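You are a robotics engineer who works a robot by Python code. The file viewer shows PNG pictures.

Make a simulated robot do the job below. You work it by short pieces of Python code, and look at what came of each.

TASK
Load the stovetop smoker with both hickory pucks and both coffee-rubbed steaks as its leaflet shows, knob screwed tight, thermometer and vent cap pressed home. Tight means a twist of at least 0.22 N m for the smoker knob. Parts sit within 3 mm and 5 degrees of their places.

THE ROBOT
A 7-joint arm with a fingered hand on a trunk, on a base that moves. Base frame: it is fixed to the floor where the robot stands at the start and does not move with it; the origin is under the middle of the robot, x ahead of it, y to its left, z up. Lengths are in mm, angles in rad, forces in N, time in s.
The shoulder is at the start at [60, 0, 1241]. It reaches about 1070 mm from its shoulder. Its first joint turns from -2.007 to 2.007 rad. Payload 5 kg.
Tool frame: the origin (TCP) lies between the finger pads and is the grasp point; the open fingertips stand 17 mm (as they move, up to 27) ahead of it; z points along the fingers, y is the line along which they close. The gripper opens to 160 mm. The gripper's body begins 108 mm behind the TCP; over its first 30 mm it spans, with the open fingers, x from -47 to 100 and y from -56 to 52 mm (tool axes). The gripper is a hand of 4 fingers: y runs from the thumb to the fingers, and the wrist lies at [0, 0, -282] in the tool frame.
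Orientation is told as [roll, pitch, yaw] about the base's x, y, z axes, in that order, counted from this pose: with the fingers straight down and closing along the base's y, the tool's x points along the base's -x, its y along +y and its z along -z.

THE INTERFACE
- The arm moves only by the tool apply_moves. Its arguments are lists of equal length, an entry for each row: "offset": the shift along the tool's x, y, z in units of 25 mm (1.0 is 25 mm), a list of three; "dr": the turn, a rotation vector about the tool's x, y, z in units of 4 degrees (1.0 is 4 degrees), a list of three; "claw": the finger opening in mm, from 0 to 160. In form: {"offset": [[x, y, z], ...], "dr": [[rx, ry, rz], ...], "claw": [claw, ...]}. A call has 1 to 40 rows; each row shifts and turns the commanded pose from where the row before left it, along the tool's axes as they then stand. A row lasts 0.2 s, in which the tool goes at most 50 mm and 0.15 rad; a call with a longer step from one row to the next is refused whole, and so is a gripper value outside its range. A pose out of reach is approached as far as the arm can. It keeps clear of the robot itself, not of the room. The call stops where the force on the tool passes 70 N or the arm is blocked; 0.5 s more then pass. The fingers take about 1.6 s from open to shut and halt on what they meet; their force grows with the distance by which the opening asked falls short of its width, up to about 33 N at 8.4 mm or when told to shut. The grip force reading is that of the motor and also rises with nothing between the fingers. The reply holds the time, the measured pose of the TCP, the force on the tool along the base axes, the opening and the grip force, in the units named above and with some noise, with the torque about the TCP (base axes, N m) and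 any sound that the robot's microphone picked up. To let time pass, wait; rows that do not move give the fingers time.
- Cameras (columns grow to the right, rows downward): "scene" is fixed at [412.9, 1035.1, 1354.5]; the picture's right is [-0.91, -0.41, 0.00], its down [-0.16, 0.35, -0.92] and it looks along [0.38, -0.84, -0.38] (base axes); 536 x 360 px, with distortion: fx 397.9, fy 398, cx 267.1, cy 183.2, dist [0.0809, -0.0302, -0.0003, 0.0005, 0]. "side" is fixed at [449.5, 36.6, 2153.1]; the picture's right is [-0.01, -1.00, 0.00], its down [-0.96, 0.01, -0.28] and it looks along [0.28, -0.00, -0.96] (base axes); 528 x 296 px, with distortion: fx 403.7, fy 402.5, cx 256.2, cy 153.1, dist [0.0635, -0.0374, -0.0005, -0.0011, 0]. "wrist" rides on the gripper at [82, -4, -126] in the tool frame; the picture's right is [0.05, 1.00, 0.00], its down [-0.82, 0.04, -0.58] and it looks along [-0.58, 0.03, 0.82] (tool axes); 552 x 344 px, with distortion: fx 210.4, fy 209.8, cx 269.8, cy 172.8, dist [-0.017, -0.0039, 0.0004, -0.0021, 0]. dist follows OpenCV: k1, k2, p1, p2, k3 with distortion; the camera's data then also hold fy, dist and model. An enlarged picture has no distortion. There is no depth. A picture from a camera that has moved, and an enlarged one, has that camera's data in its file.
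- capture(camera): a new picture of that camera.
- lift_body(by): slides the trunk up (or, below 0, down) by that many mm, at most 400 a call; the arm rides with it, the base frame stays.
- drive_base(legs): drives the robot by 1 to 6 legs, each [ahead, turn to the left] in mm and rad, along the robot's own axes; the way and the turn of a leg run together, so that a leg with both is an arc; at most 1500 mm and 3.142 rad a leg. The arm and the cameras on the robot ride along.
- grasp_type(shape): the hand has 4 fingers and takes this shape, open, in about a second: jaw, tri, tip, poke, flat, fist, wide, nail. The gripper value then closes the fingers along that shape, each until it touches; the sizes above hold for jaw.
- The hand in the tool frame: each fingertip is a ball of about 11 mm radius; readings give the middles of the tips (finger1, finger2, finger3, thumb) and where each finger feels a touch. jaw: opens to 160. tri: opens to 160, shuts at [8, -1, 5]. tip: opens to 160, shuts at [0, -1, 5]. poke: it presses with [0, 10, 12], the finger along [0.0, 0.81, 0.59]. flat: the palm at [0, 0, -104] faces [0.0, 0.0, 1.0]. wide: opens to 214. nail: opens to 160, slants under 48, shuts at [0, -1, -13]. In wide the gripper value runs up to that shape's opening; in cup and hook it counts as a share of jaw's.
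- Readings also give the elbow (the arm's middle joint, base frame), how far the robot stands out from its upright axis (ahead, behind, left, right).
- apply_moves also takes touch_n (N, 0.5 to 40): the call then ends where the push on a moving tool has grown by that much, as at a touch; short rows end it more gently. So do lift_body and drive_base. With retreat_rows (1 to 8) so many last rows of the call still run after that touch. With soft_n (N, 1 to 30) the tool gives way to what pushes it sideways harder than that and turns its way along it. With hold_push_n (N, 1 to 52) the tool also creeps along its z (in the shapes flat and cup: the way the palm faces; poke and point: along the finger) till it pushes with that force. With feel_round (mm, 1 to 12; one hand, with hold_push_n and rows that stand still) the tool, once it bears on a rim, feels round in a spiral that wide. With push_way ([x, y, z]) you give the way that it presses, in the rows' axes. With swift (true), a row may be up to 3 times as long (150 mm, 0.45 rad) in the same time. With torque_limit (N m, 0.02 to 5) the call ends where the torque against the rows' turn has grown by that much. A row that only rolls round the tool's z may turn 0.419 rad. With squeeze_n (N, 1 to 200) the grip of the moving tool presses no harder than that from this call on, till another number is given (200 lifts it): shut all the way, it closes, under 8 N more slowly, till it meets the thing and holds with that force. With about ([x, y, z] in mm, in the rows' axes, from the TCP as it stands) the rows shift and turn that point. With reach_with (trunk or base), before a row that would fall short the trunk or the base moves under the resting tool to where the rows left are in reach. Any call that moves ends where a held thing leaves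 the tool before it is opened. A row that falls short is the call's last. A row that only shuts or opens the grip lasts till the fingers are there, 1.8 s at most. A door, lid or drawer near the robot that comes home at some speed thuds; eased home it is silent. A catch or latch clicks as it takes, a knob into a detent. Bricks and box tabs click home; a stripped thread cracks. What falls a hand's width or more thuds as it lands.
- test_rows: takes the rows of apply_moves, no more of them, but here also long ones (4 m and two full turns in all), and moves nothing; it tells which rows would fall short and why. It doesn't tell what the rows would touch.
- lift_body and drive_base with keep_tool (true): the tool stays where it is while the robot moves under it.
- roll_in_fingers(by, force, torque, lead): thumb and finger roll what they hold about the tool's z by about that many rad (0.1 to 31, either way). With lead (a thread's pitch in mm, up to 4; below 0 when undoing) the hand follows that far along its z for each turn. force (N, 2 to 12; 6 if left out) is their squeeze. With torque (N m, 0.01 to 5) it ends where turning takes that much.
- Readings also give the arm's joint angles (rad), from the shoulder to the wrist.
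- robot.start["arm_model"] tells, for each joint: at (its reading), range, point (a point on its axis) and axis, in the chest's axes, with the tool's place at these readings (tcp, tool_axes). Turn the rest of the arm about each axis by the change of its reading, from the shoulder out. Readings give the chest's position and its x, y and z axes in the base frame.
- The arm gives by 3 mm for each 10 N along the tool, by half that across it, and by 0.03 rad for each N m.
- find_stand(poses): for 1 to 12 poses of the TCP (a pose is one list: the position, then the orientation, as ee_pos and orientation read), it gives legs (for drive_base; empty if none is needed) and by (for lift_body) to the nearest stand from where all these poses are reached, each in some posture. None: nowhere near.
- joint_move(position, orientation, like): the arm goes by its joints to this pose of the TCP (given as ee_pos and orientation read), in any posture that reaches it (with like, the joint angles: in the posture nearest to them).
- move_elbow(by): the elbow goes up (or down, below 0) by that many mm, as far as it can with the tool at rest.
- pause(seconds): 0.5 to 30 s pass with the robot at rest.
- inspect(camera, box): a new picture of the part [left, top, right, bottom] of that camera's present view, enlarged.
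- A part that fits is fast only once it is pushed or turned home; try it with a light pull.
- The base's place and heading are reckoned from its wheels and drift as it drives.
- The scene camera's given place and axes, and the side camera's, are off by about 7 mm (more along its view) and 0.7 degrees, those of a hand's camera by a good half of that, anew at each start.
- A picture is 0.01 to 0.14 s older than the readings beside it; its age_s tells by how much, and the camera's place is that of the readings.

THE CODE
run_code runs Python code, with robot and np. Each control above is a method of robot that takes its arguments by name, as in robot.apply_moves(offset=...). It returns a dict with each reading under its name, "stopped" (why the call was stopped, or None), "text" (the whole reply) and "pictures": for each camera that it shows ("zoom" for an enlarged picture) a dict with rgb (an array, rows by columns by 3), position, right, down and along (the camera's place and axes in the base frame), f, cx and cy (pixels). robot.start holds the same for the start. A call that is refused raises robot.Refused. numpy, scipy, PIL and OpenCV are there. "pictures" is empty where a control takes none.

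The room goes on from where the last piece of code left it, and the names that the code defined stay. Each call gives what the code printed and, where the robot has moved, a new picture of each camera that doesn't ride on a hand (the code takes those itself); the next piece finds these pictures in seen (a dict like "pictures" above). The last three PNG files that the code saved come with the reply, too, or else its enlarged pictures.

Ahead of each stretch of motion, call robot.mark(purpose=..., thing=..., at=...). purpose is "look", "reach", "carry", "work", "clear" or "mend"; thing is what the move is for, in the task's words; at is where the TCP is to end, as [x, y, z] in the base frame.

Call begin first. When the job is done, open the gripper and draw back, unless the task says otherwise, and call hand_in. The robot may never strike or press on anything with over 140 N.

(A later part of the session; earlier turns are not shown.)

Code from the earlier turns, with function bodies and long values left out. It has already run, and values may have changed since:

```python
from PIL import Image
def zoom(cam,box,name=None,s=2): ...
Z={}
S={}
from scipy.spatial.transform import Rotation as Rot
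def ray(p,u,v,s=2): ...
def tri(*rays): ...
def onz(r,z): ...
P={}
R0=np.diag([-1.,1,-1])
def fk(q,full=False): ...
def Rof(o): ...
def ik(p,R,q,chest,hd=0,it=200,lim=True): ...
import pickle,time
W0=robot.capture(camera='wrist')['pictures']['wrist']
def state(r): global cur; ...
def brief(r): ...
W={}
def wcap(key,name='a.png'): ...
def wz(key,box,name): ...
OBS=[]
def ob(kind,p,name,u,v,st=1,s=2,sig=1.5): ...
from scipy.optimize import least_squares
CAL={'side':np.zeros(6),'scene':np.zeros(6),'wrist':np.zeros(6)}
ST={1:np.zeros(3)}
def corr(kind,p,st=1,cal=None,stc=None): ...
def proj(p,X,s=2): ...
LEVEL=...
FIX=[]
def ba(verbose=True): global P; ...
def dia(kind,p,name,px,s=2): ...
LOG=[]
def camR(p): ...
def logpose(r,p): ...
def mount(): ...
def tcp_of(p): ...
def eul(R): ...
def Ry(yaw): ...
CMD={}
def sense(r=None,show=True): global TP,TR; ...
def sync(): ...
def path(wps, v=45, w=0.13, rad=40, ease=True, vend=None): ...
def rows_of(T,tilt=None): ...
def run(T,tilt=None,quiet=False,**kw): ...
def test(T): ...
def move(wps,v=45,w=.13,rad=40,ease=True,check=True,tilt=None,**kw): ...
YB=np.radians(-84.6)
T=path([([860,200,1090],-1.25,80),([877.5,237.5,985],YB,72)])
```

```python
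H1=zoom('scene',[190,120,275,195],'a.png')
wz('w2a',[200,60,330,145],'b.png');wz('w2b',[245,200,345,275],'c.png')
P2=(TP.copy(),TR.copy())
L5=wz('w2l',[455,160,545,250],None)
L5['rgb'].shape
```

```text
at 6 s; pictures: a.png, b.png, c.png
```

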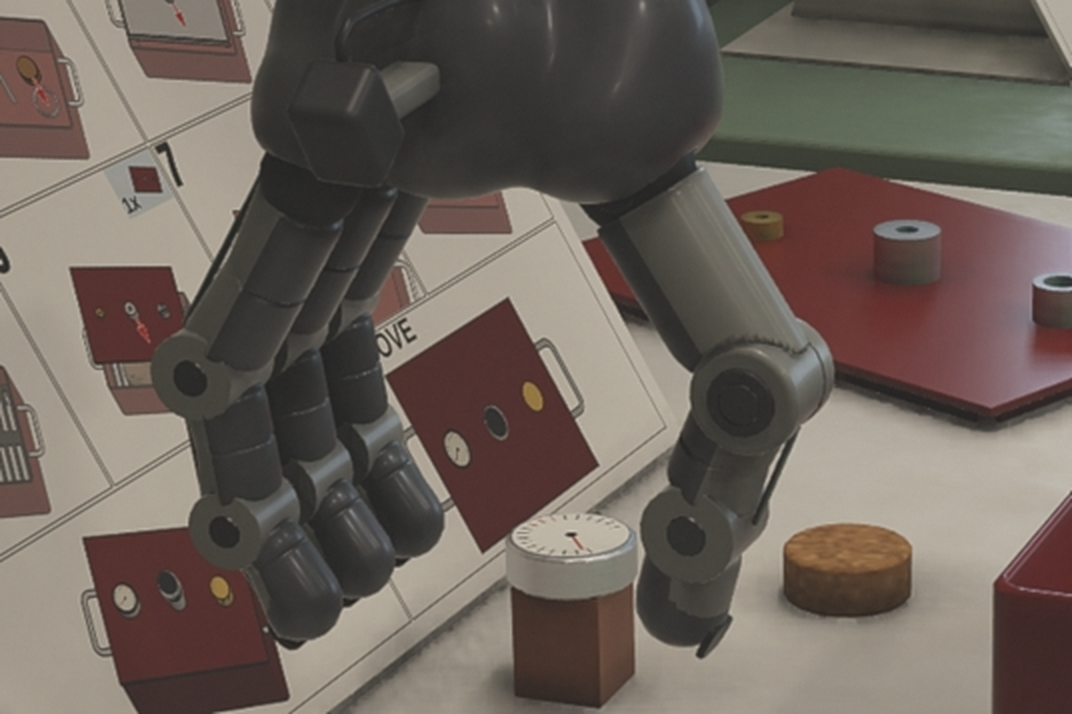

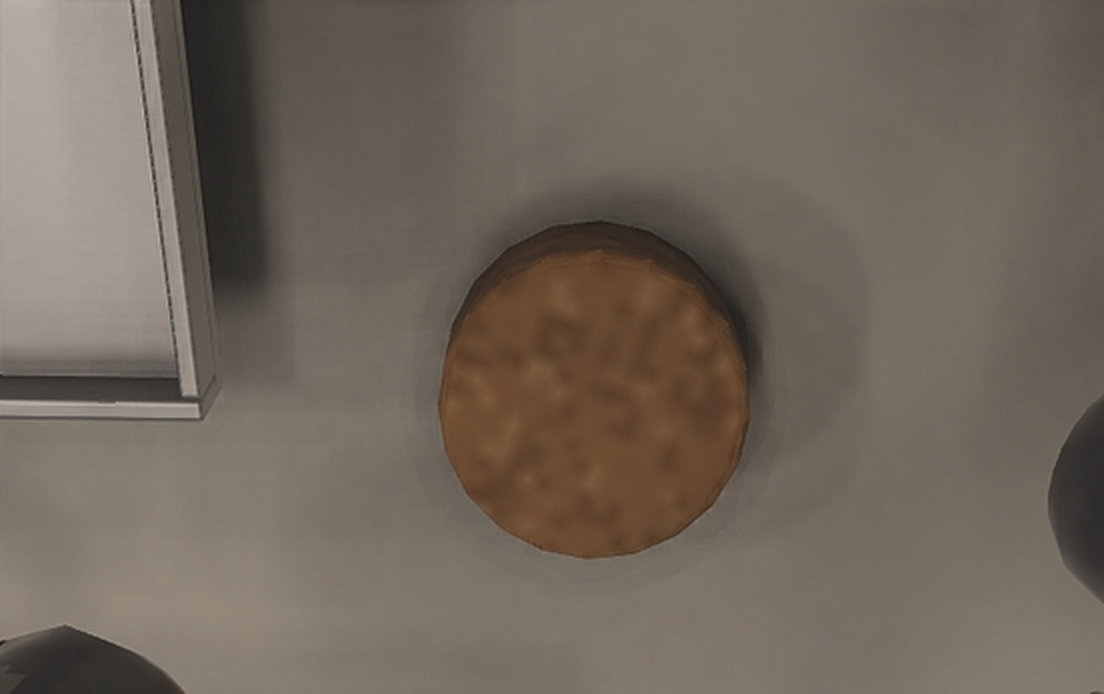

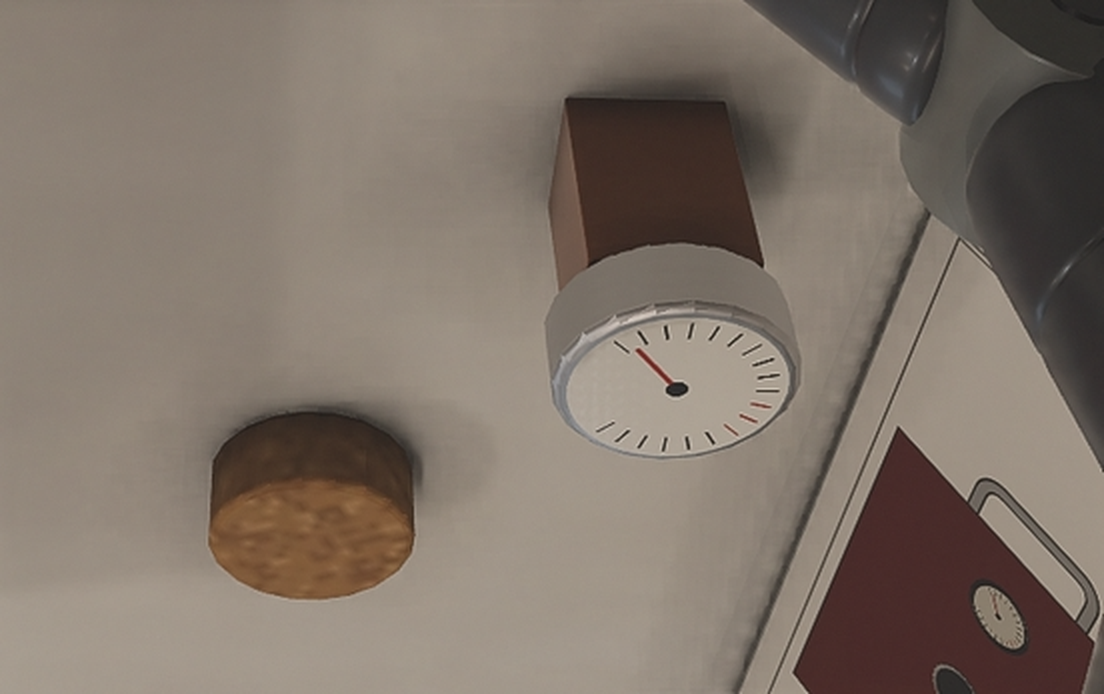

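```python
import inspect as _i
RAD={'p1':22,'p2':22,'ringL':27,'ringR':27}
_th=np.linspace(0,2*np.pi,24,endpoint=False);CIRC=np.c_[np.cos(_th),np.sin(_th),0*_th]
def projc(q,X,r,s=2):
    if not r: return proj(q,X,s)
    a=np.array(q['along']);h=np.r_[a[:2],0];D=(X-q['position'])@a
    return proj(q,X-h*r*r/D,s)   # centre of the projected ellipse
def ba(verbose=True,show=None):
    names=sorted({o['name'] for o in OBS});sts=[s for s in ST if s!=1]
    for n in names:
        if n not in P:
            rs=[ray(corr(o['kind'],o['p'],o['st']),o['u'],o['v'],o['s']) for o in OBS if o['name']==n]
            P[n]=tri(*rs)[0] if len(rs)>1 else onz(rs[0],885)
    x0=np.r_[CAL['side'],CAL['scene'],CAL['wrist'],np.ravel([ST[s] for s in sts]),np.ravel([P[n] for n in names])]
    def un(x):
        cal=dict(side=x[:6],scene=x[6:12],wrist=x[12:18]);stc={s:x[18+3*i:21+3*i] for i,s in enumerate(sts)};stc[1]=np.zeros(3)
        return cal,stc,dict(zip(names,x[18+3*len(sts):].reshape(-1,3)))
    cache={}
    def res(x):
        cal,stc,PP=un(x);out=[]
        for o in OBS:
            k=(id(o['p']),cal[o['kind']].tobytes(),stc[o['st']].tobytes())
            if k not in cache: cache[k]=corr(o['kind'],o['p'],o['st'],cal,stc)
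            q=cache[k];X=PP[o['name']];sg=o['sig']
            if o['kind']=='wrist': sg=np.hypot(sg,0.4*q['f']*o['s']/np.linalg.norm(X-q['position']))
            out+=list((projc(q,X,RAD.get(o['name']),o['s'])-[o['u'],o['v']])/sg)
        out+=list(cal['side']/[6,6,9,10,10,10])+list(cal['scene']/[6,6,9,10,10,10])+list(cal['wrist']/[2.5,2.5,3.5,5,5,5])
        for s in sts: out+=list(stc[s]/[5,5,10])
        for g in LEVEL:
            z=np.array([PP[n][2] for n in g]);out+=list((z-z.mean())/.4)
        for n,a,v,sg in FIX: out.append((PP[n][a]-v)/sg)
        for f in EXTRA: out+=list(f(PP))
        out+=list((np.ravel([PP[n] for n in names])-x0[18+3*len(sts):])/300)
        return np.array(out)
    sol=least_squares(res,x0,loss='soft_l1',f_scale=2,max_nfev=15)
    cal,stc,PP=un(sol.x);CAL.update(cal);ST.update(stc);P.update(PP)
    sd=np.sqrt(np.diag(np.linalg.inv(sol.jac.T@sol.jac)));_,_,SD=un(sd)
    if verbose:
        print(CAL,ST,'rms',np.sqrt(np.mean(sol.fun**2)).round(2));print('sd cal',sd[12:18])
        for n in (show or names): print(n,P[n].round(1),SD[n].round(1))
        for i,o in enumerate(OBS):
            e=sol.fun[2*i:2*i+2]
            if np.abs(e).max()>2.2: print('big',o['kind'],o['name'],e)
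EXTRA=[lambda Q:((Q['ringL']+Q['ringR'])/2-Q['rod'])[:2]/.3]
ob('wrist',W['w2a'],'p1',595,403);ob('wrist',W['w2a'],'tFR',203,419)
ob('wrist',W['w2b'],'p2',312,539);ob('wrist',W['w2b'],'thermo',677,388);ob('wrist',W['w2b'],'blockNL',566,98);ob('wrist',W['w2'],'tNR',100,221)
ob('wrist',W['w1d'],'ringR',227,301);ob('wrist',W['w1d'],'ringL',877,417.5);ob('wrist',W['w1d'],'rod',793,473)
t=time.time();ba();print(time.time()-t)
def toolpt(kind,p,u,v,axis,val,pose=None,s=2):
    o,d=ray(corr(kind,p),u,v,s);tp,tr=pose or (TP,TR);o=tr.T@(o-tp);d=tr.T@d;return o+d*(val-o[axis])/d[axis]
for n,u,v,x in [('f pip',190,378,42),('f pip out',153,378,42),('f dip',224,531,41),('f dip out',190,531,41),('f tip',302,602,30),('f nail',290,646,30),('t pip',740,403,14),('t pip out',833,370,-13),('t dip',686,536,13),('t tip',680,606,0),('t nail',703,657,0)]:
    print(n,toolpt('scene',H1,u,v,0,x).round(1))
Image.fromarray(L5['rgb']).resize((1104,688),Image.LANCZOS).save('a.png')
```

```text
{'side': array([-0.04,  7.16, -4.09, -3.37, -8.98, -1.23]), 'scene': array([ 3.15,  6.57, -5.51, -0.06, -5.  , -6.23]), 'wrist': array([ 0.47,  1.33, -0.07,  3.31, -1.11,  5.61])} {1: array([0., 0., 0.])} rms 0.32
sd cal [1.29 1.87 2.41 2.23 2.31 3.01]
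bFL [782.7 141.7 951.9] [1.3 1.5 3.1]
bFR [ 808.1 -121.8  951.8] [1.3 1.5 3.1]
bNL [585.9 123.8 951.8] [1.5 1.7 3.1]
bNR [ 612.1 -141.9  951.8] [1.8 2.  3.1]
blockNL [948.5  71.7 855.2] [0.6 0.6 3.2]
cap [582.7 510.6 878.2] [2.2 2.5 3.3]
floorFR [ 801.4 -117.2  861.6] [1.6 1.9 3.6]
knob [858.6 404.7 878.1] [2.  1.9 3.5]
l1 [1130.6 -490.4  864.9] [2.  2.1 3.4]
l2 [ 874.  -406.5  864.7] [1.7 1.7 3.4]
l3 [ 936.2 -217.   864.7] [1.2 1.2 3.3]
lbrass [1114.5 -380.2  873.6] [1.7 1.9 3.5]
lhub [1033.8 -353.9  885.5] [1.5 1.6 3.4]
lvent [ 952.7 -327.1  881.5] [1.4 1.5 3.3]
p1 [878.4 240.7 871.4] [1.  0.9 3.1]
p2 [918.  -49.1 871.5] [0.7 0.7 3.1]
rFL [ 831.5 -230.3  883.7] [1.3 1.3 3.5]
rFR [ 849.6 -479.9  883.6] [1.9 2.  3.5]
rNL [ 652.5 -242.7  883.7] [1.7 1.7 3.5]
rNR [ 670.9 -492.2  883.8] [2.2 2.3 3.5]
rhub [ 751.3 -361.7  913.6] [1.7 1.7 3.4]
ringL [690.4  71.5 867.4] [1.1 1.2 3.4]
ringR [703.9 -68.4 867.3] [1.1 1.1 3.4]
rod [697.2   1.6 991.3] [1. 1. 3.]
tFL [794.  490.1 888. ] [1.8 1.7 3. ]
tFR [826.3 238.1 887.7] [1.1 1.1 3. ]
tNL [611.6 465.7 887.8] [1.9 2.  3. ]
tNR [644.  214.5 887.8] [1.5 1.5 3. ]
thermo [964.6  58.4 907.1] [0.6 0.6 3.1]
thub [719.2 352.4 900.4] [1.5 1.5 3.1]
7.105486869812012
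f pip [ 42.   71.5 -50.4]
f pip out [ 42.   82.1 -49.1]
f dip [41.  65.  -9.3]
f dip out [41. 75. -8.]
f tip [30.  49.6 12.5]
f nail [30.  53.9 25.6]
t pip [ 14.  -66.7 -51.7]
t pip out [-13.  -81.5 -53.4]
t dip [ 13.  -51.4 -13.7]
t tip [  0.  -44.2  11.7]
t nail [  0.  -50.5  25.2]
at 6 s; pictures: a.png
```

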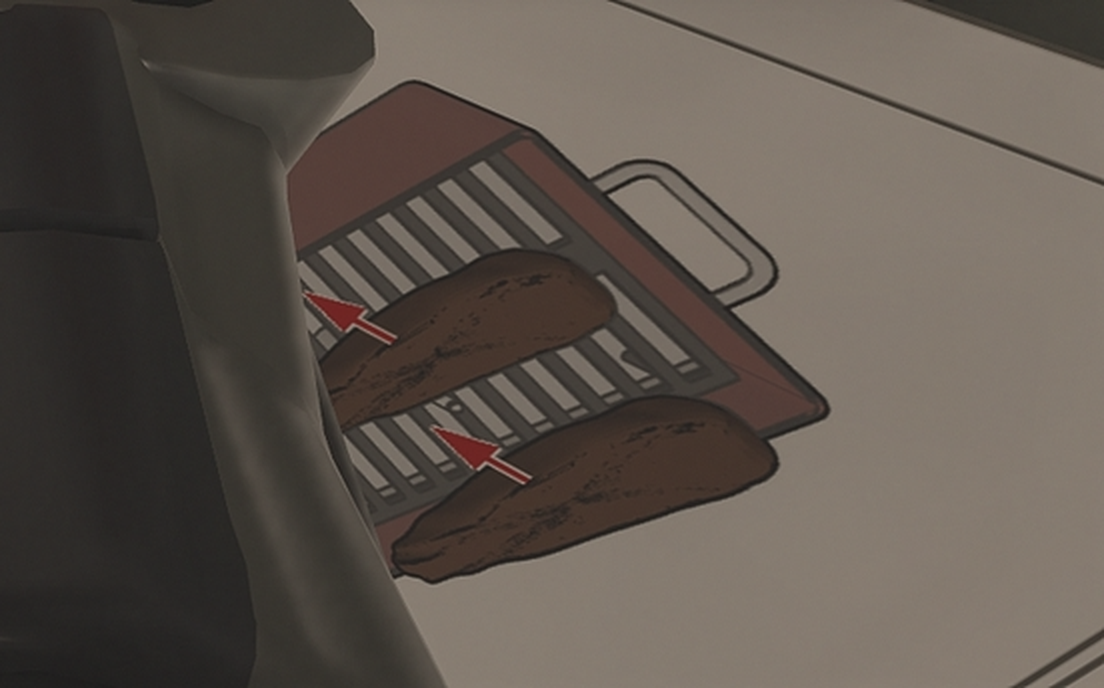

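```python
from PIL import ImageDraw
def big(p,s=2): 
    im=Image.fromarray(p['rgb']);return im.resize((im.width*s,im.height*s),Image.LANCZOS)
def draw_sph(im,q,X,r,col=(0,255,0)):
    v=X-q['position'];D=np.linalg.norm(v);v/=D;a=np.cross(v,[.3,.5,.8]);a/=np.linalg.norm(a);b=np.cross(v,a)
    C=X+r*(np.outer(np.cos(_th),a)+np.outer(np.sin(_th),b))
    uv=proj(q,C);ImageDraw.Draw(im).line([tuple(x) for x in np.r_[uv,uv[:1]]],fill=col,width=1)
def draw_circ(im,q,X,r,col=(0,255,0),R=np.eye(3)):
    th=np.linspace(0,2*np.pi,49);uv=proj(q,X+r*np.c_[np.cos(th),np.sin(th),0*th]@R.T);ImageDraw.Draw(im).line([tuple(x) for x in uv],fill=col,width=1)
def draw_poly(im,q,X,col=(0,255,0)):
    uv=proj(q,np.array(X));ImageDraw.Draw(im).line([tuple(x) for x in uv],fill=col,width=1)
tips=np.array([[30,46.3,6],[0,46,6],[-30,46.3,6],[0,-48.1,4]])
F2=wz('w2f',[180,95,380,215],None)
for nm,kind,p in (('a.png','scene',H1),('b.png','wrist',F2)):
    im=big(p);q=corr(kind,p)
    for t in tips: draw_sph(im,q,TP+TR@t,11)
    im.save(nm)
print(mount())
```

```text
(array([  81.81,   -4.4 , -123.72]), array([[ 0.05, -0.82, -0.58],
       [ 1.  ,  0.04,  0.03],
       [ 0.  , -0.58,  0.82]]))
at 6 s; pictures: a.png, b.png
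```

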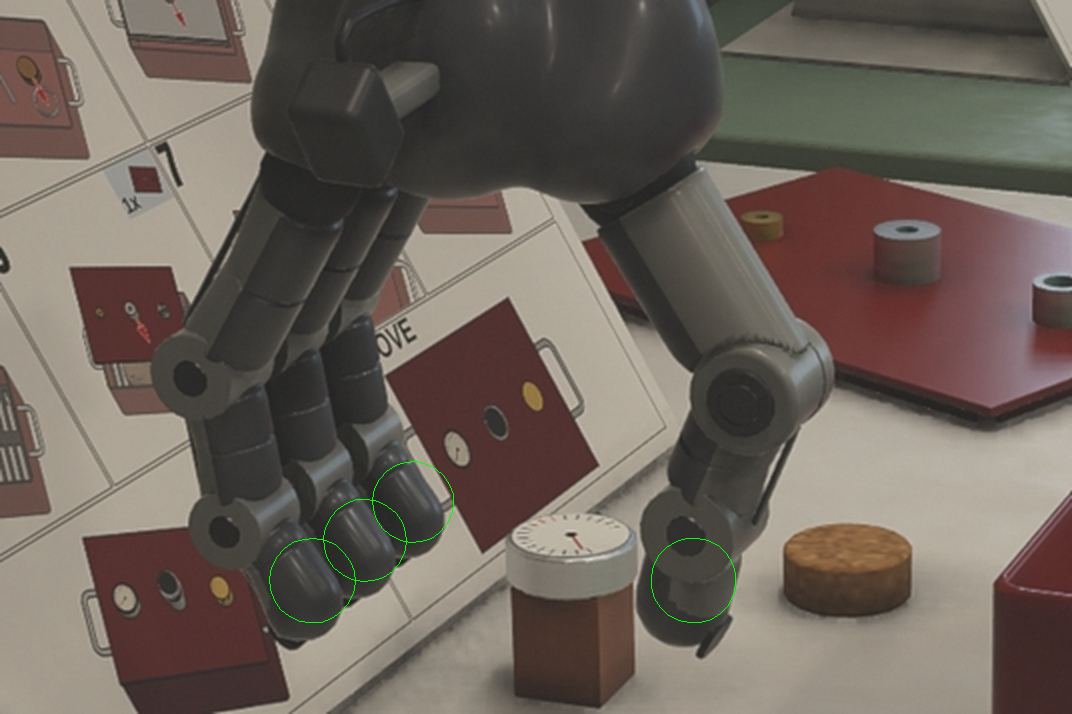

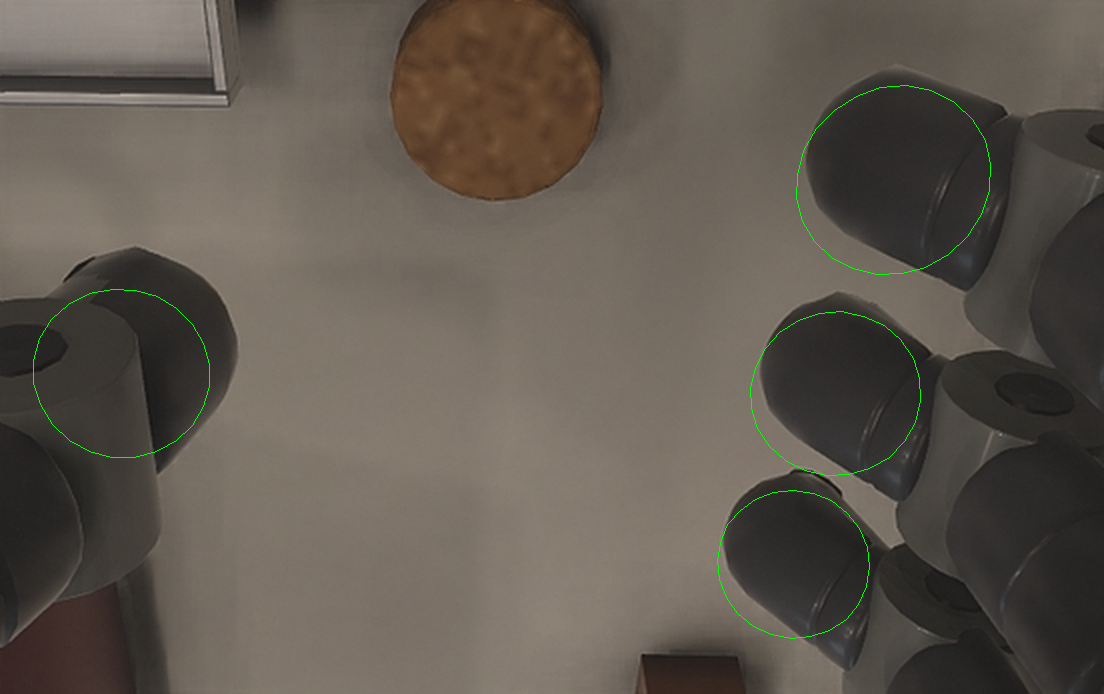

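```python
robot.mark(purpose='reach',thing='hickory puck',at=[878,240,880])
r=move([([878.4,240.3,935],-0.8,62),([878.4,240.3,893],-0.8,62)],v=30,rad=15)
r=move([([878.4,240.3,881],None,None)],v=6,ease=False,touch_n=3)
zoom('scene',[200,180,265,235],'a.png');wz('t',[190,90,370,205],'b.png')
```

```text
t 8.1 pos [879.5, 241.0, 891.6] ori [-0.004, 0.002, -0.804] F [-0.8, 0.1, -0.3] T [0.01, 0.01, 0.02] w 62.5 ff 0.0 stop None
 q [-0.035, 0.862, 0.164, 1.646, -0.403, 0.759, -0.457] tips [[30.7, 41.3, 6.1], [-0.3, 42.5, 5.3], [-29.8, 42.6, 5.6], [-0.3, -44.3, 3.5]] chest [274.6, 24.7, 1241.7]
  {"joints allow a turn about the tool's z of": [4.712, -2.967]}
cam-tcp [879.2 240.5 892.6] [  -3.    1. -804.] minus cmd [ 0.8  0.2 -0.4] [-1.  3. -4.]
t 9.0 pos [878.5, 241.7, 878.5] ori [-0.004, 0.002, -0.804] F [0.4, -0.1, 0.1] T [0.0, 0.0, -0.01] w 62.5 ff 0.1 stop None
 q [-0.038, 0.887, 0.161, 1.641, -0.401, 0.738, -0.447] tips [[30.7, 41.3, 6.1], [-0.3, 42.5, 5.3], [-29.8, 42.6, 5.6], [-0.3, -44.3, 3.5]] chest [274.9, 24.9, 1241.7]
  {"joints allow a turn about the tool's z of": [4.712, -2.967]}
cam-tcp [879.8 241.2 879.1] [  -4.    1. -805.] minus cmd [ 1.4  0.9 -1.9] [-2.  4. -5.]
at 9 s; pictures: scene, side, a.png, b.png
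```

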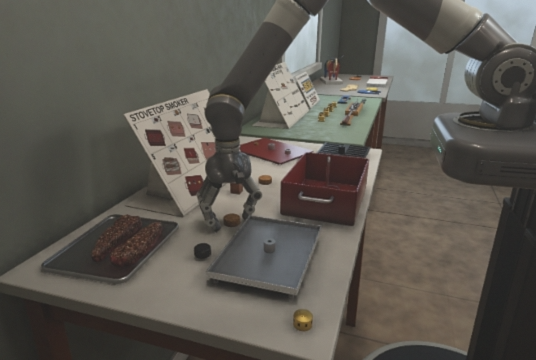

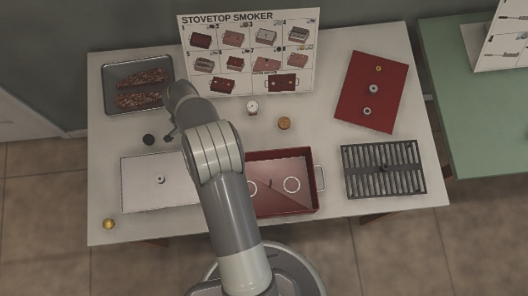

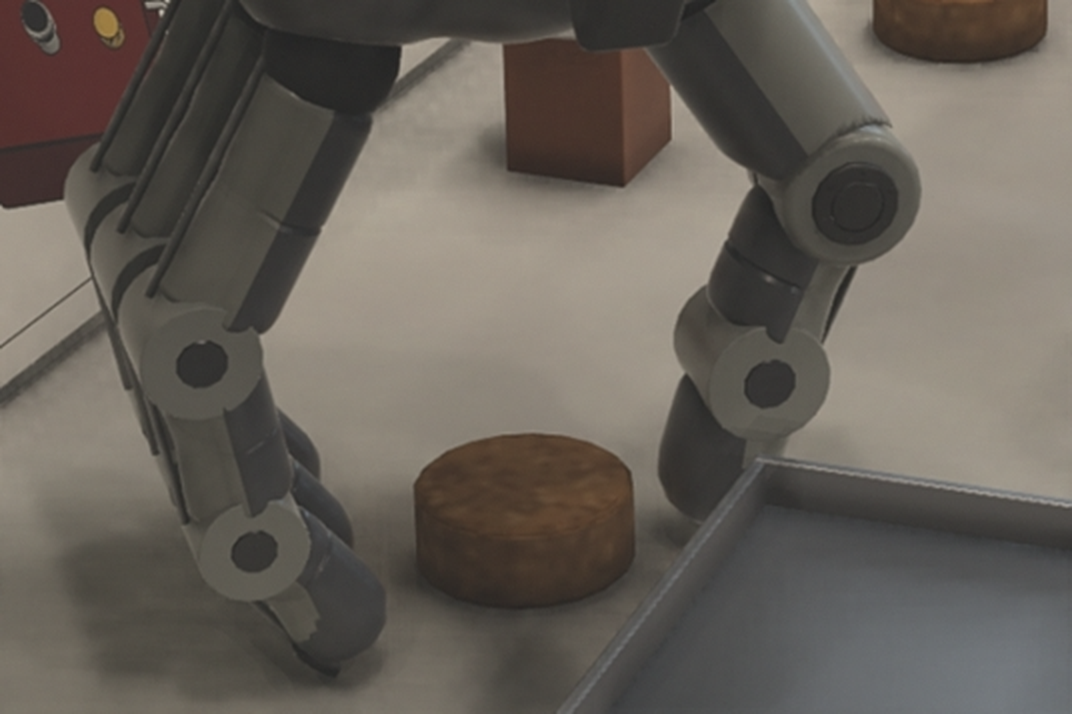

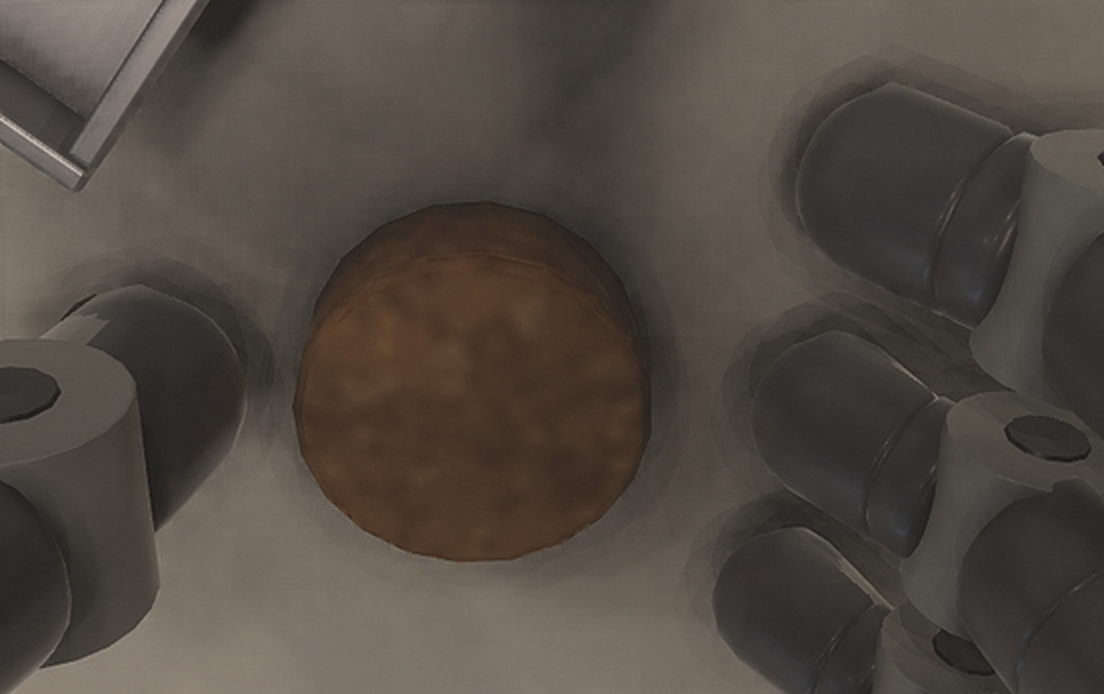

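```python
W['w3']=W['t'];ob('wrist',W['w3'],'p1',474,408);ob('wrist',W['w3'],'tFR',80,191)
def grip(claw,sq=None,n=1,dp=None,**kw):
    if sq is not None: kw['squeeze_n']=sq
    T=np.array([np.r_[CMD['p']+(0 if dp is None else np.array(dp)),CMD['yaw'],claw]]*n)
    return run(T,**kw)
r=grip(0,12);print(r['text'])
wz('h1',[190,90,370,205],'b.png');zoom('scene',[200,180,265,235],'a.png')
```

```text
t 10.5 pos [878.4, 241.6, 878.7] ori [-0.004, 0.002, -0.804] F [-0.1, 0.4, 0.1] T [0.01, -0.01, 0.04] w 36.6 ff 0.0 stop None
 q [-0.038, 0.885, 0.161, 1.642, -0.401, 0.737, -0.447] tips [[29.6, 23.2, 5.6], [-0.1, 32.2, 5.4], [-29.8, 23.3, 6.3], [-0.3, -34.3, 4.2]] chest [274.8, 24.8, 1241.7]
  {'mean force': [0.06, -0.02, 0.15], 'touch': [None, [2.6, 22.6, 5.4], None, [-1.6, -22.6, 3.6]], "joints allow a turn about the tool's z of": [4.712, -2.967]}
cam-tcp [879.5 241.1 879.2] [  -4.    1. -804.] minus cmd [ 1.1  0.8 -1.8] [-2.  3. -4.]
time: 10.5
ee_pos: [878.4, 241.6, 878.7]
orientation: [-0.004, 0.002, -0.804]
ft_force: [-0.1, 0.4, 0.1]
mean force: [0.06, -0.02, 0.15]
torque: [0.01, -0.01, 0.04]
grip_width: 36.6
finger_force: 0.0
shape: jaw
fingertips: [[29.6, 23.2, 5.6], [-0.1, 32.2, 5.4], [-29.8, 23.3, 6.3], [-0.3, -34.3, 4.2]]
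touch: [-, [2.6, 22.6, 5.4], -, [-1.6, -22.6, 3.6]]
joint angles: [-0.038, 0.885, 0.161, 1.642, -0.401, 0.737, -0.447]
elbow: [645.8, 119.0, 1457.1]
joints allow a turn about the tool's z of: [4.712, -2.967]
trunk travel left (down, up): [-850.0, 140.0]
robot x, y, heading: [277.0, 24.3, 0.203]
stands out: [721.0, 302.0, 345.0, 345.0]
chest position: [274.8, 24.8, 1241.7]
chest axes: [[0.9798, 0.1999, -0.0001], [-0.1999, 0.9798, -0.0001], [0.0001, 0.0001, 1.0]]
at 10 s; pictures: scene, side, b.png, a.png
```

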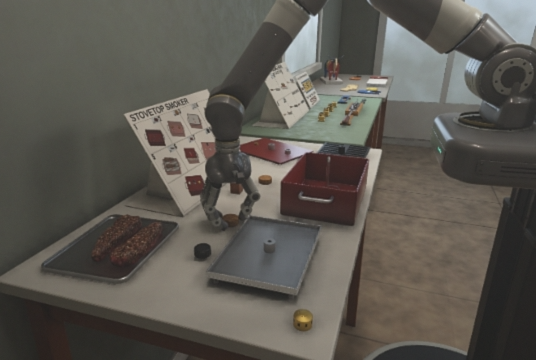

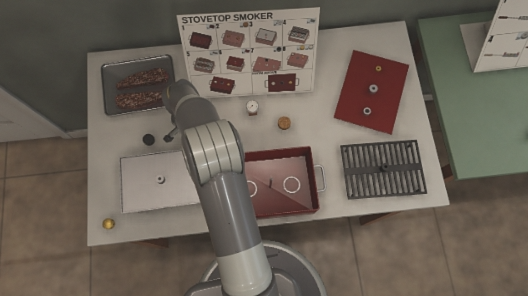

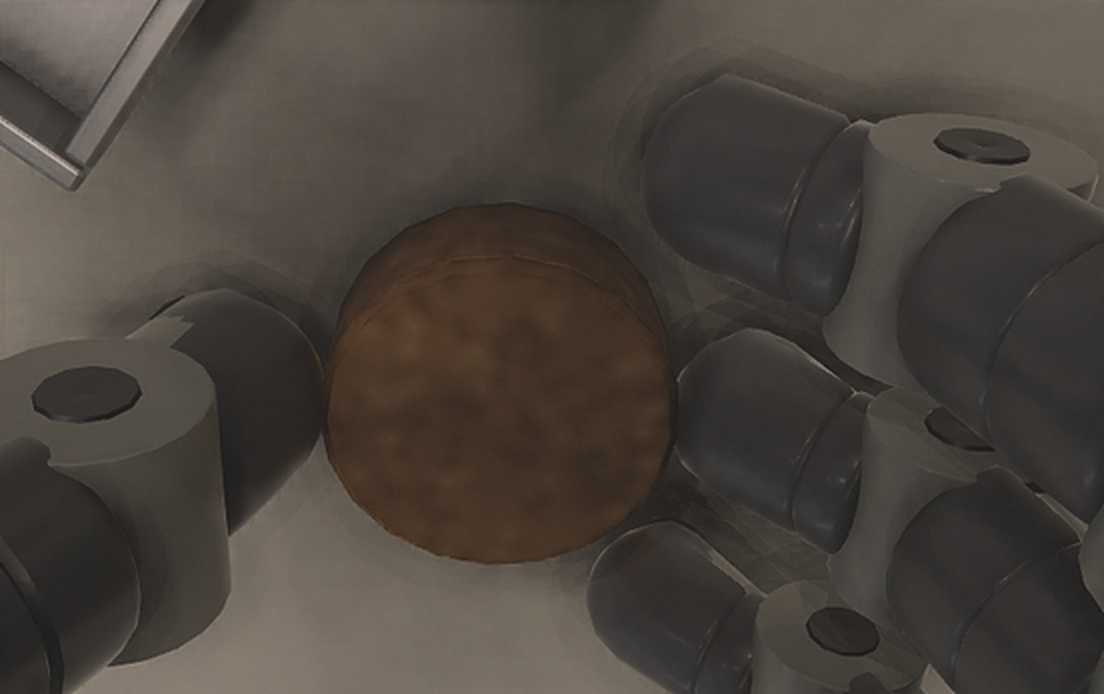

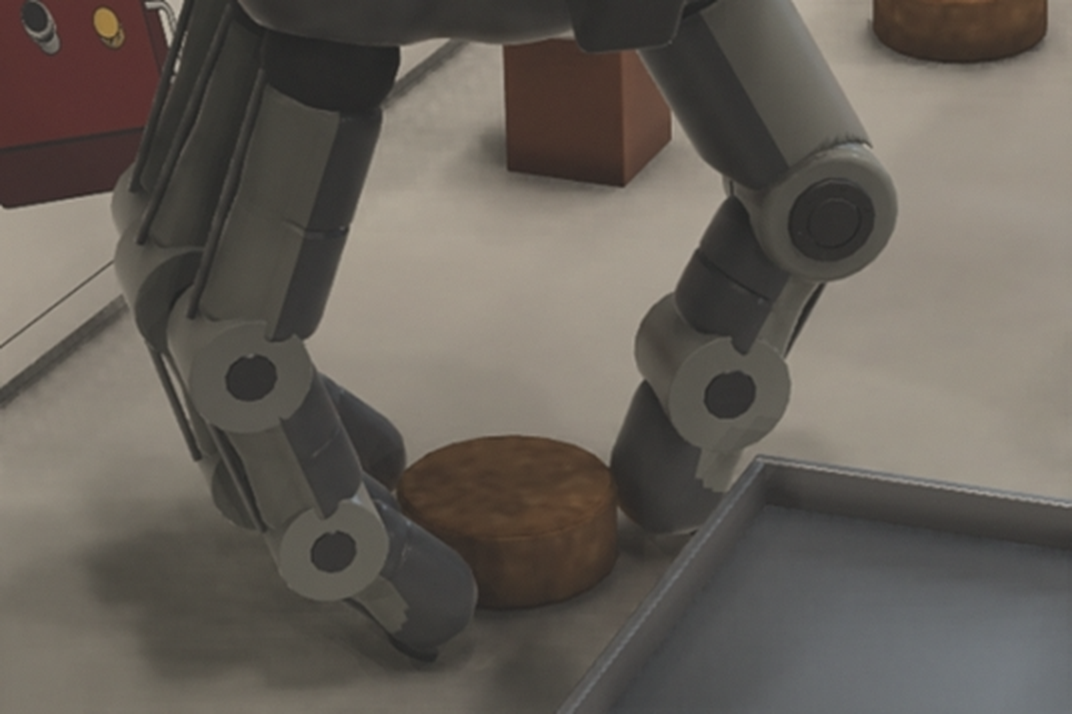

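```python
ba(show=['p1','p2','rod','ringL','ringR','blockNL','tFR'])
for z in (5,7,9,11): 
    a=toolpt('wrist',W['h1'],327,405,2,z);b=toolpt('wrist',W['h1'],674,415,2,z);c=toolpt('wrist',W['h1'],500,256,2,z);d=toolpt('wrist',W['h1'],497,564,2,z)
    print(z,(b-a)[1].round(1),(c-d)[0].round(1),((c+d)/2)[0].round(1),((a+b)/2)[1].round(1))
S1=zoom('scene',[200,180,265,235],None)
im=big(S1);q=corr('scene',S1)
for t in cur['fingertips']: draw_sph(im,q,TP+TR@np.array(t),11)
im.save('a.png')
im=big(W['h1']);q=corr('wrist',W['h1'])
for t in cur['fingertips']: draw_sph(im,q,TP+TR@np.array(t),11)
im.save('b.png');print(mount()[0],[l[0].round(1) for l in LOG])
```

```text
{'side': array([-0.9 ,  7.7 , -2.79, -2.25, -8.82,  0.93]), 'scene': array([ 0.29,  5.81, -4.62,  0.06, -3.24, -4.88]), 'wrist': array([ 1.8 ,  1.24, -0.21,  1.48, -2.68,  7.24])} {1: array([0., 0., 0.])} rms 0.33
sd cal [0.86 1.67 2.32 1.73 2.01 2.41]
p1 [879.4 240.8 872.6] [0.6 0.5 2.9]
p2 [918.3 -48.5 872.7] [0.5 0.6 2.9]
rod [697.8   2.5 992.1] [0.6 0.8 2.9]
ringL [691.3  72.3 868.5] [0.6 0.9 3.2]
ringR [704.4 -67.3 868.5] [0.7 0.8 3.2]
blockNL [949.   72.1 856.4] [0.4 0.5 3. ]
tFR [827.6 238.3 888.7] [0.6 0.6 2.9]
5 42.0 43.7 0.4 2.7
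7 42.6 44.3 -0.8 2.8
9 43.3 45.0 -2.0 2.9
11 43.9 45.7 -3.3 3.0
[  81.33   -4.4  -124.22] [array([  81.8,   -2.7, -124.5]), array([  81.8,   -5.2, -123.4]), array([  81.8,   -5.3, -123.3]), array([  81.8,   -5.4, -124.9]), array([  80.4,   -3.8, -124.6]), array([  80.4,   -4. , -124.6])]
at 10 s; pictures: a.png, b.png
```

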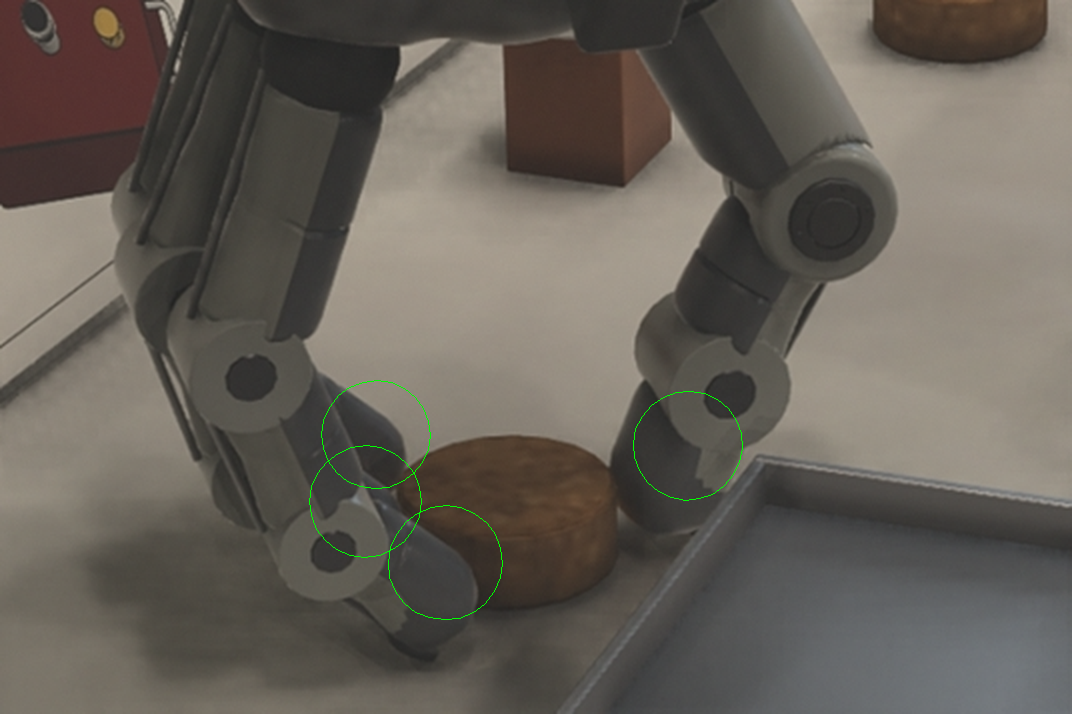

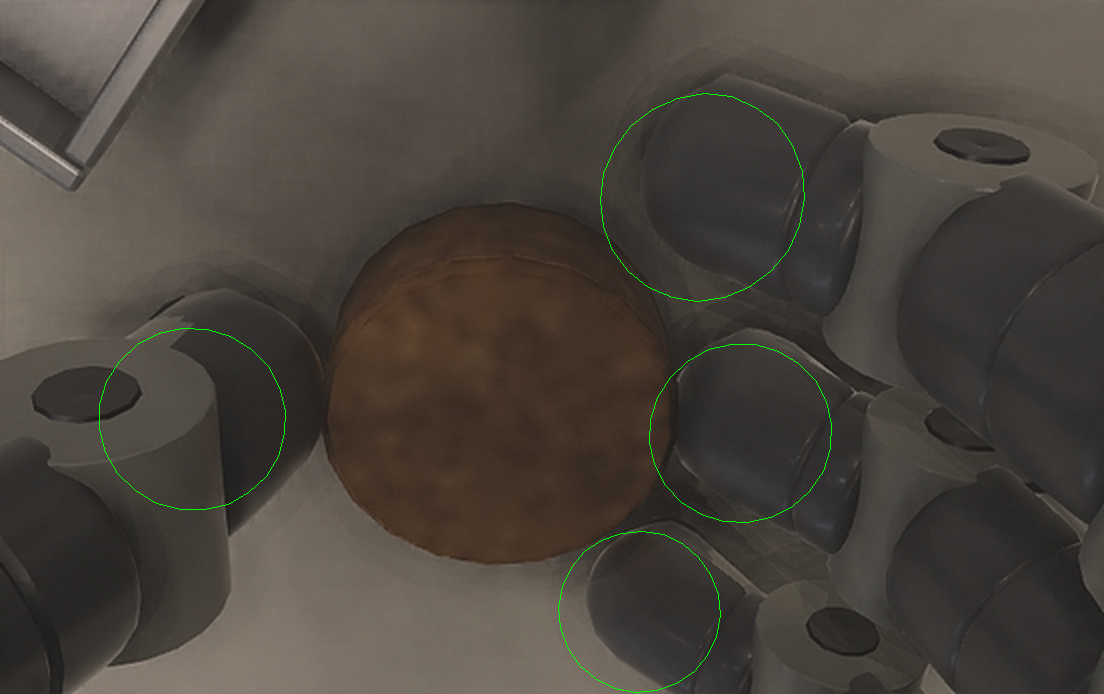

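```python
robot.mark(purpose='carry',thing='hickory puck',at=[691,72,885])
r=grip(0,12,n=2)
r=move([([878.4,240.3,910],None,None)],v=15)
wz('h1',[190,90,370,205],'b.png');zoom('scene',[200,170,265,225],'a.png')
```

```text
t 11.4 pos [878.4, 241.6, 878.8] ori [-0.002, 0.002, -0.804] F [0.8, -0.1, -0.5] T [0.02, 0.0, 0.02] w 27.1 ff 4.3 stop None
 q [-0.038, 0.885, 0.161, 1.642, -0.401, 0.737, -0.447] tips [[30.2, 9.8, 6.3], [1.1, 32.9, 6.8], [-29.7, 10.1, 7.1], [-0.3, -34.3, 4.2]] chest [274.7, 24.8, 1241.7]
  {'mean force': [-0.04, -0.37, 0.3], "joints allow a turn about the tool's z of": [4.712, -2.967]}
cam-tcp [879.3 241.2 879.2] [  -3.    1. -804.] minus cmd [ 0.9  0.9 -1.8] [-2.  3. -4.]
t 12.7 pos [879.5, 242.2, 907.6] ori [-0.004, 0.002, -0.804] F [-0.8, 0.4, -0.9] T [-0.02, 0.03, -0.01] w 22.7 ff 10.6 stop None
 q [-0.031, 0.831, 0.169, 1.655, -0.403, 0.787, -0.469] tips [[29.9, 5.3, 4.7], [1.1, 32.9, 6.8], [-30.0, 5.3, 5.0], [-0.2, -29.1, 3.7]] chest [274.9, 24.8, 1241.7]
  {'touch': [[20.2, 4.2, 5.0], [1.0, 24.8, 6.8], [-22.5, 5.3, 4.0], [-0.9, -19.1, 4.6]], "joints allow a turn about the tool's z of": [4.887, -2.967]}
cam-tcp [879.8 243.  908. ] [  -3.    0. -804.] minus cmd [ 1.4  2.7 -2. ] [-2.  2. -4.]
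at 13 s; pictures: scene, side, b.png, a.png
```

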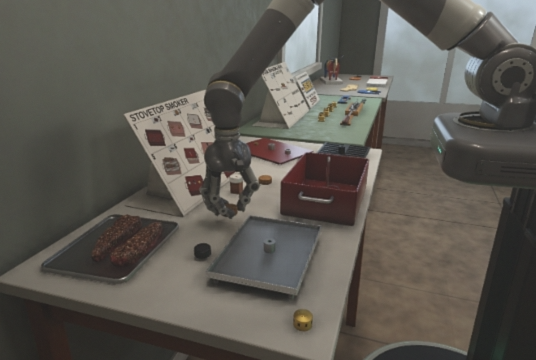

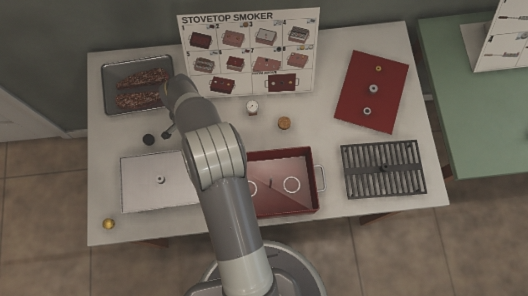

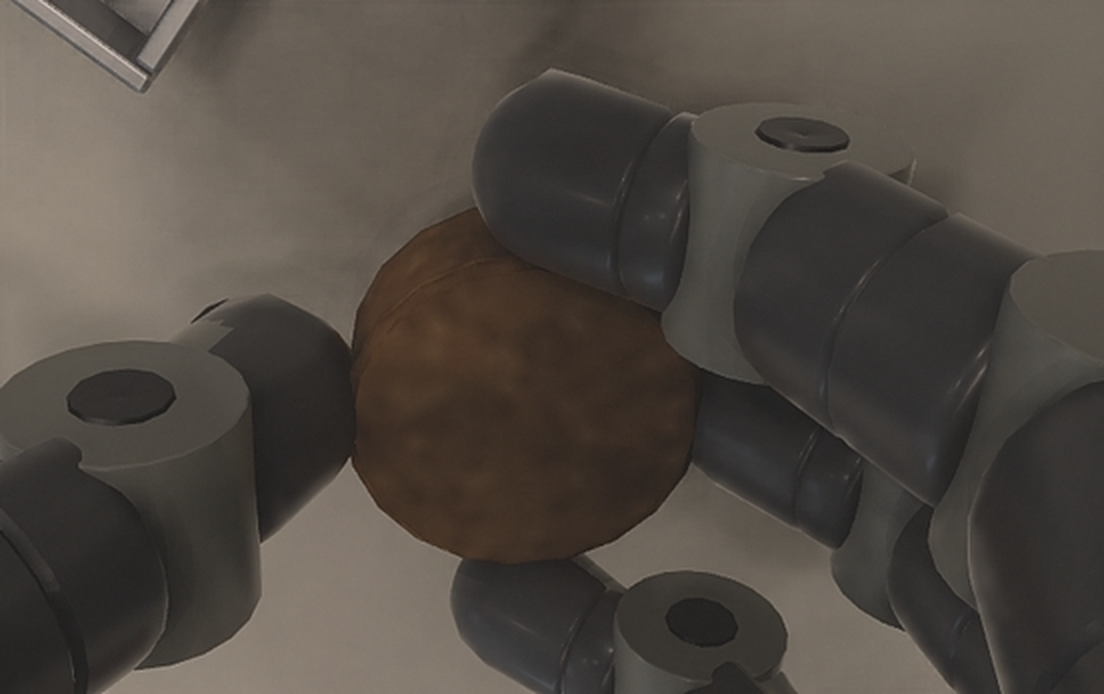

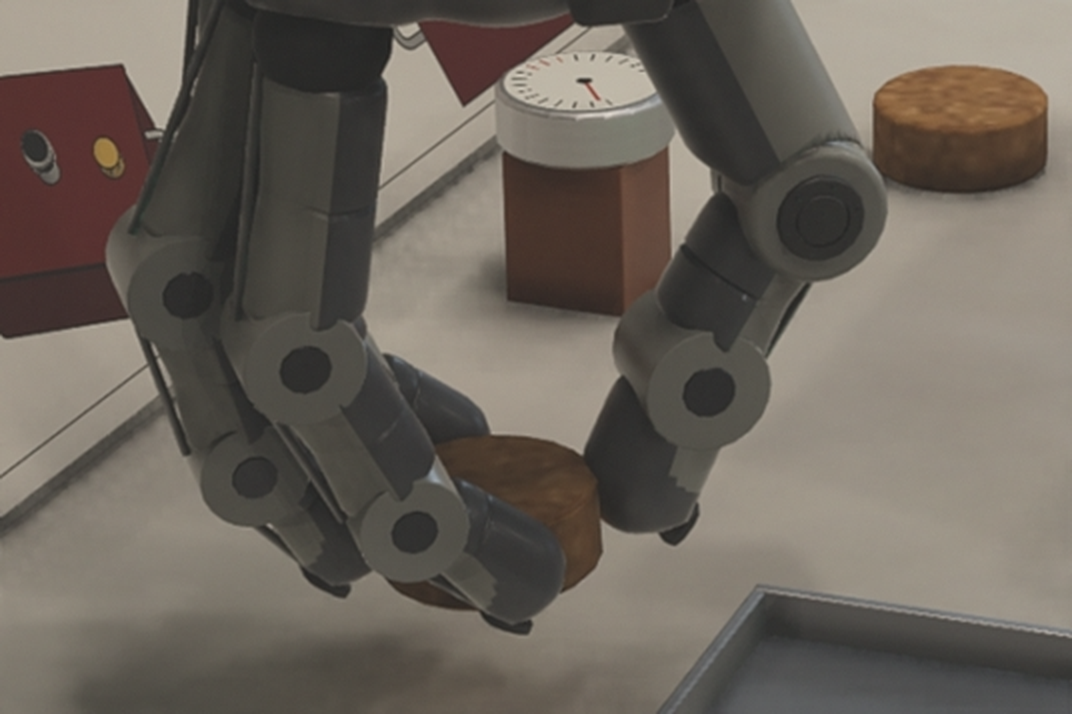

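```python
hp=toolpt('wrist',W['h1'],523,411,2,8.5);print('puck in tool',hp)
def at(X,h,yaw,z):
    p=np.array(X,float)-Ry(yaw)@np.r_[h[:2],0];p[2]=z;return p
tg=at(P['ringL'],hp,YB,975);print(tg)
r=move([([872,236,1010],-0.9,None),(np.r_[tg[:2],1020],YB,None),(tg,YB,None)],rad=45)
wcap('w4','a.png');wz('w4a',[190,40,370,205],'b.png')
```

```text
puck in tool [-0.09  5.79  8.5 ]
[685.5   71.85 975.  ]
t 15.4 pos [686.9, 75.0, 973.3] ori [0.0, 0.0, -1.48] F [0.6, -0.6, 0.7] T [-0.02, 0.02, 0.02] w 20.9 ff 12.0 stop None
 q [0.122, 0.311, 0.024, 2.405, -0.143, 0.492, -0.098] tips [[30.1, 3.6, 3.6], [1.1, 32.9, 6.8], [-30.0, 5.3, 5.0], [-0.8, -28.3, 4.5]] chest [274.7, 24.7, 1241.8]
  {'touch': [[20.7, 2.1, 3.8], [1.4, 25.4, 7.0], [-21.8, 6.5, 4.3], [-1.0, -17.9, 3.7]], "joints allow a turn about the tool's z of": [4.887, -3.665]}
cam-tcp [685.8  74.6 973.9] [   -0.     1. -1480.] minus cmd [ 0.3  2.7 -1.1] [ 1.  1. -4.]
at 15 s; pictures: scene, side, a.png, b.png
```

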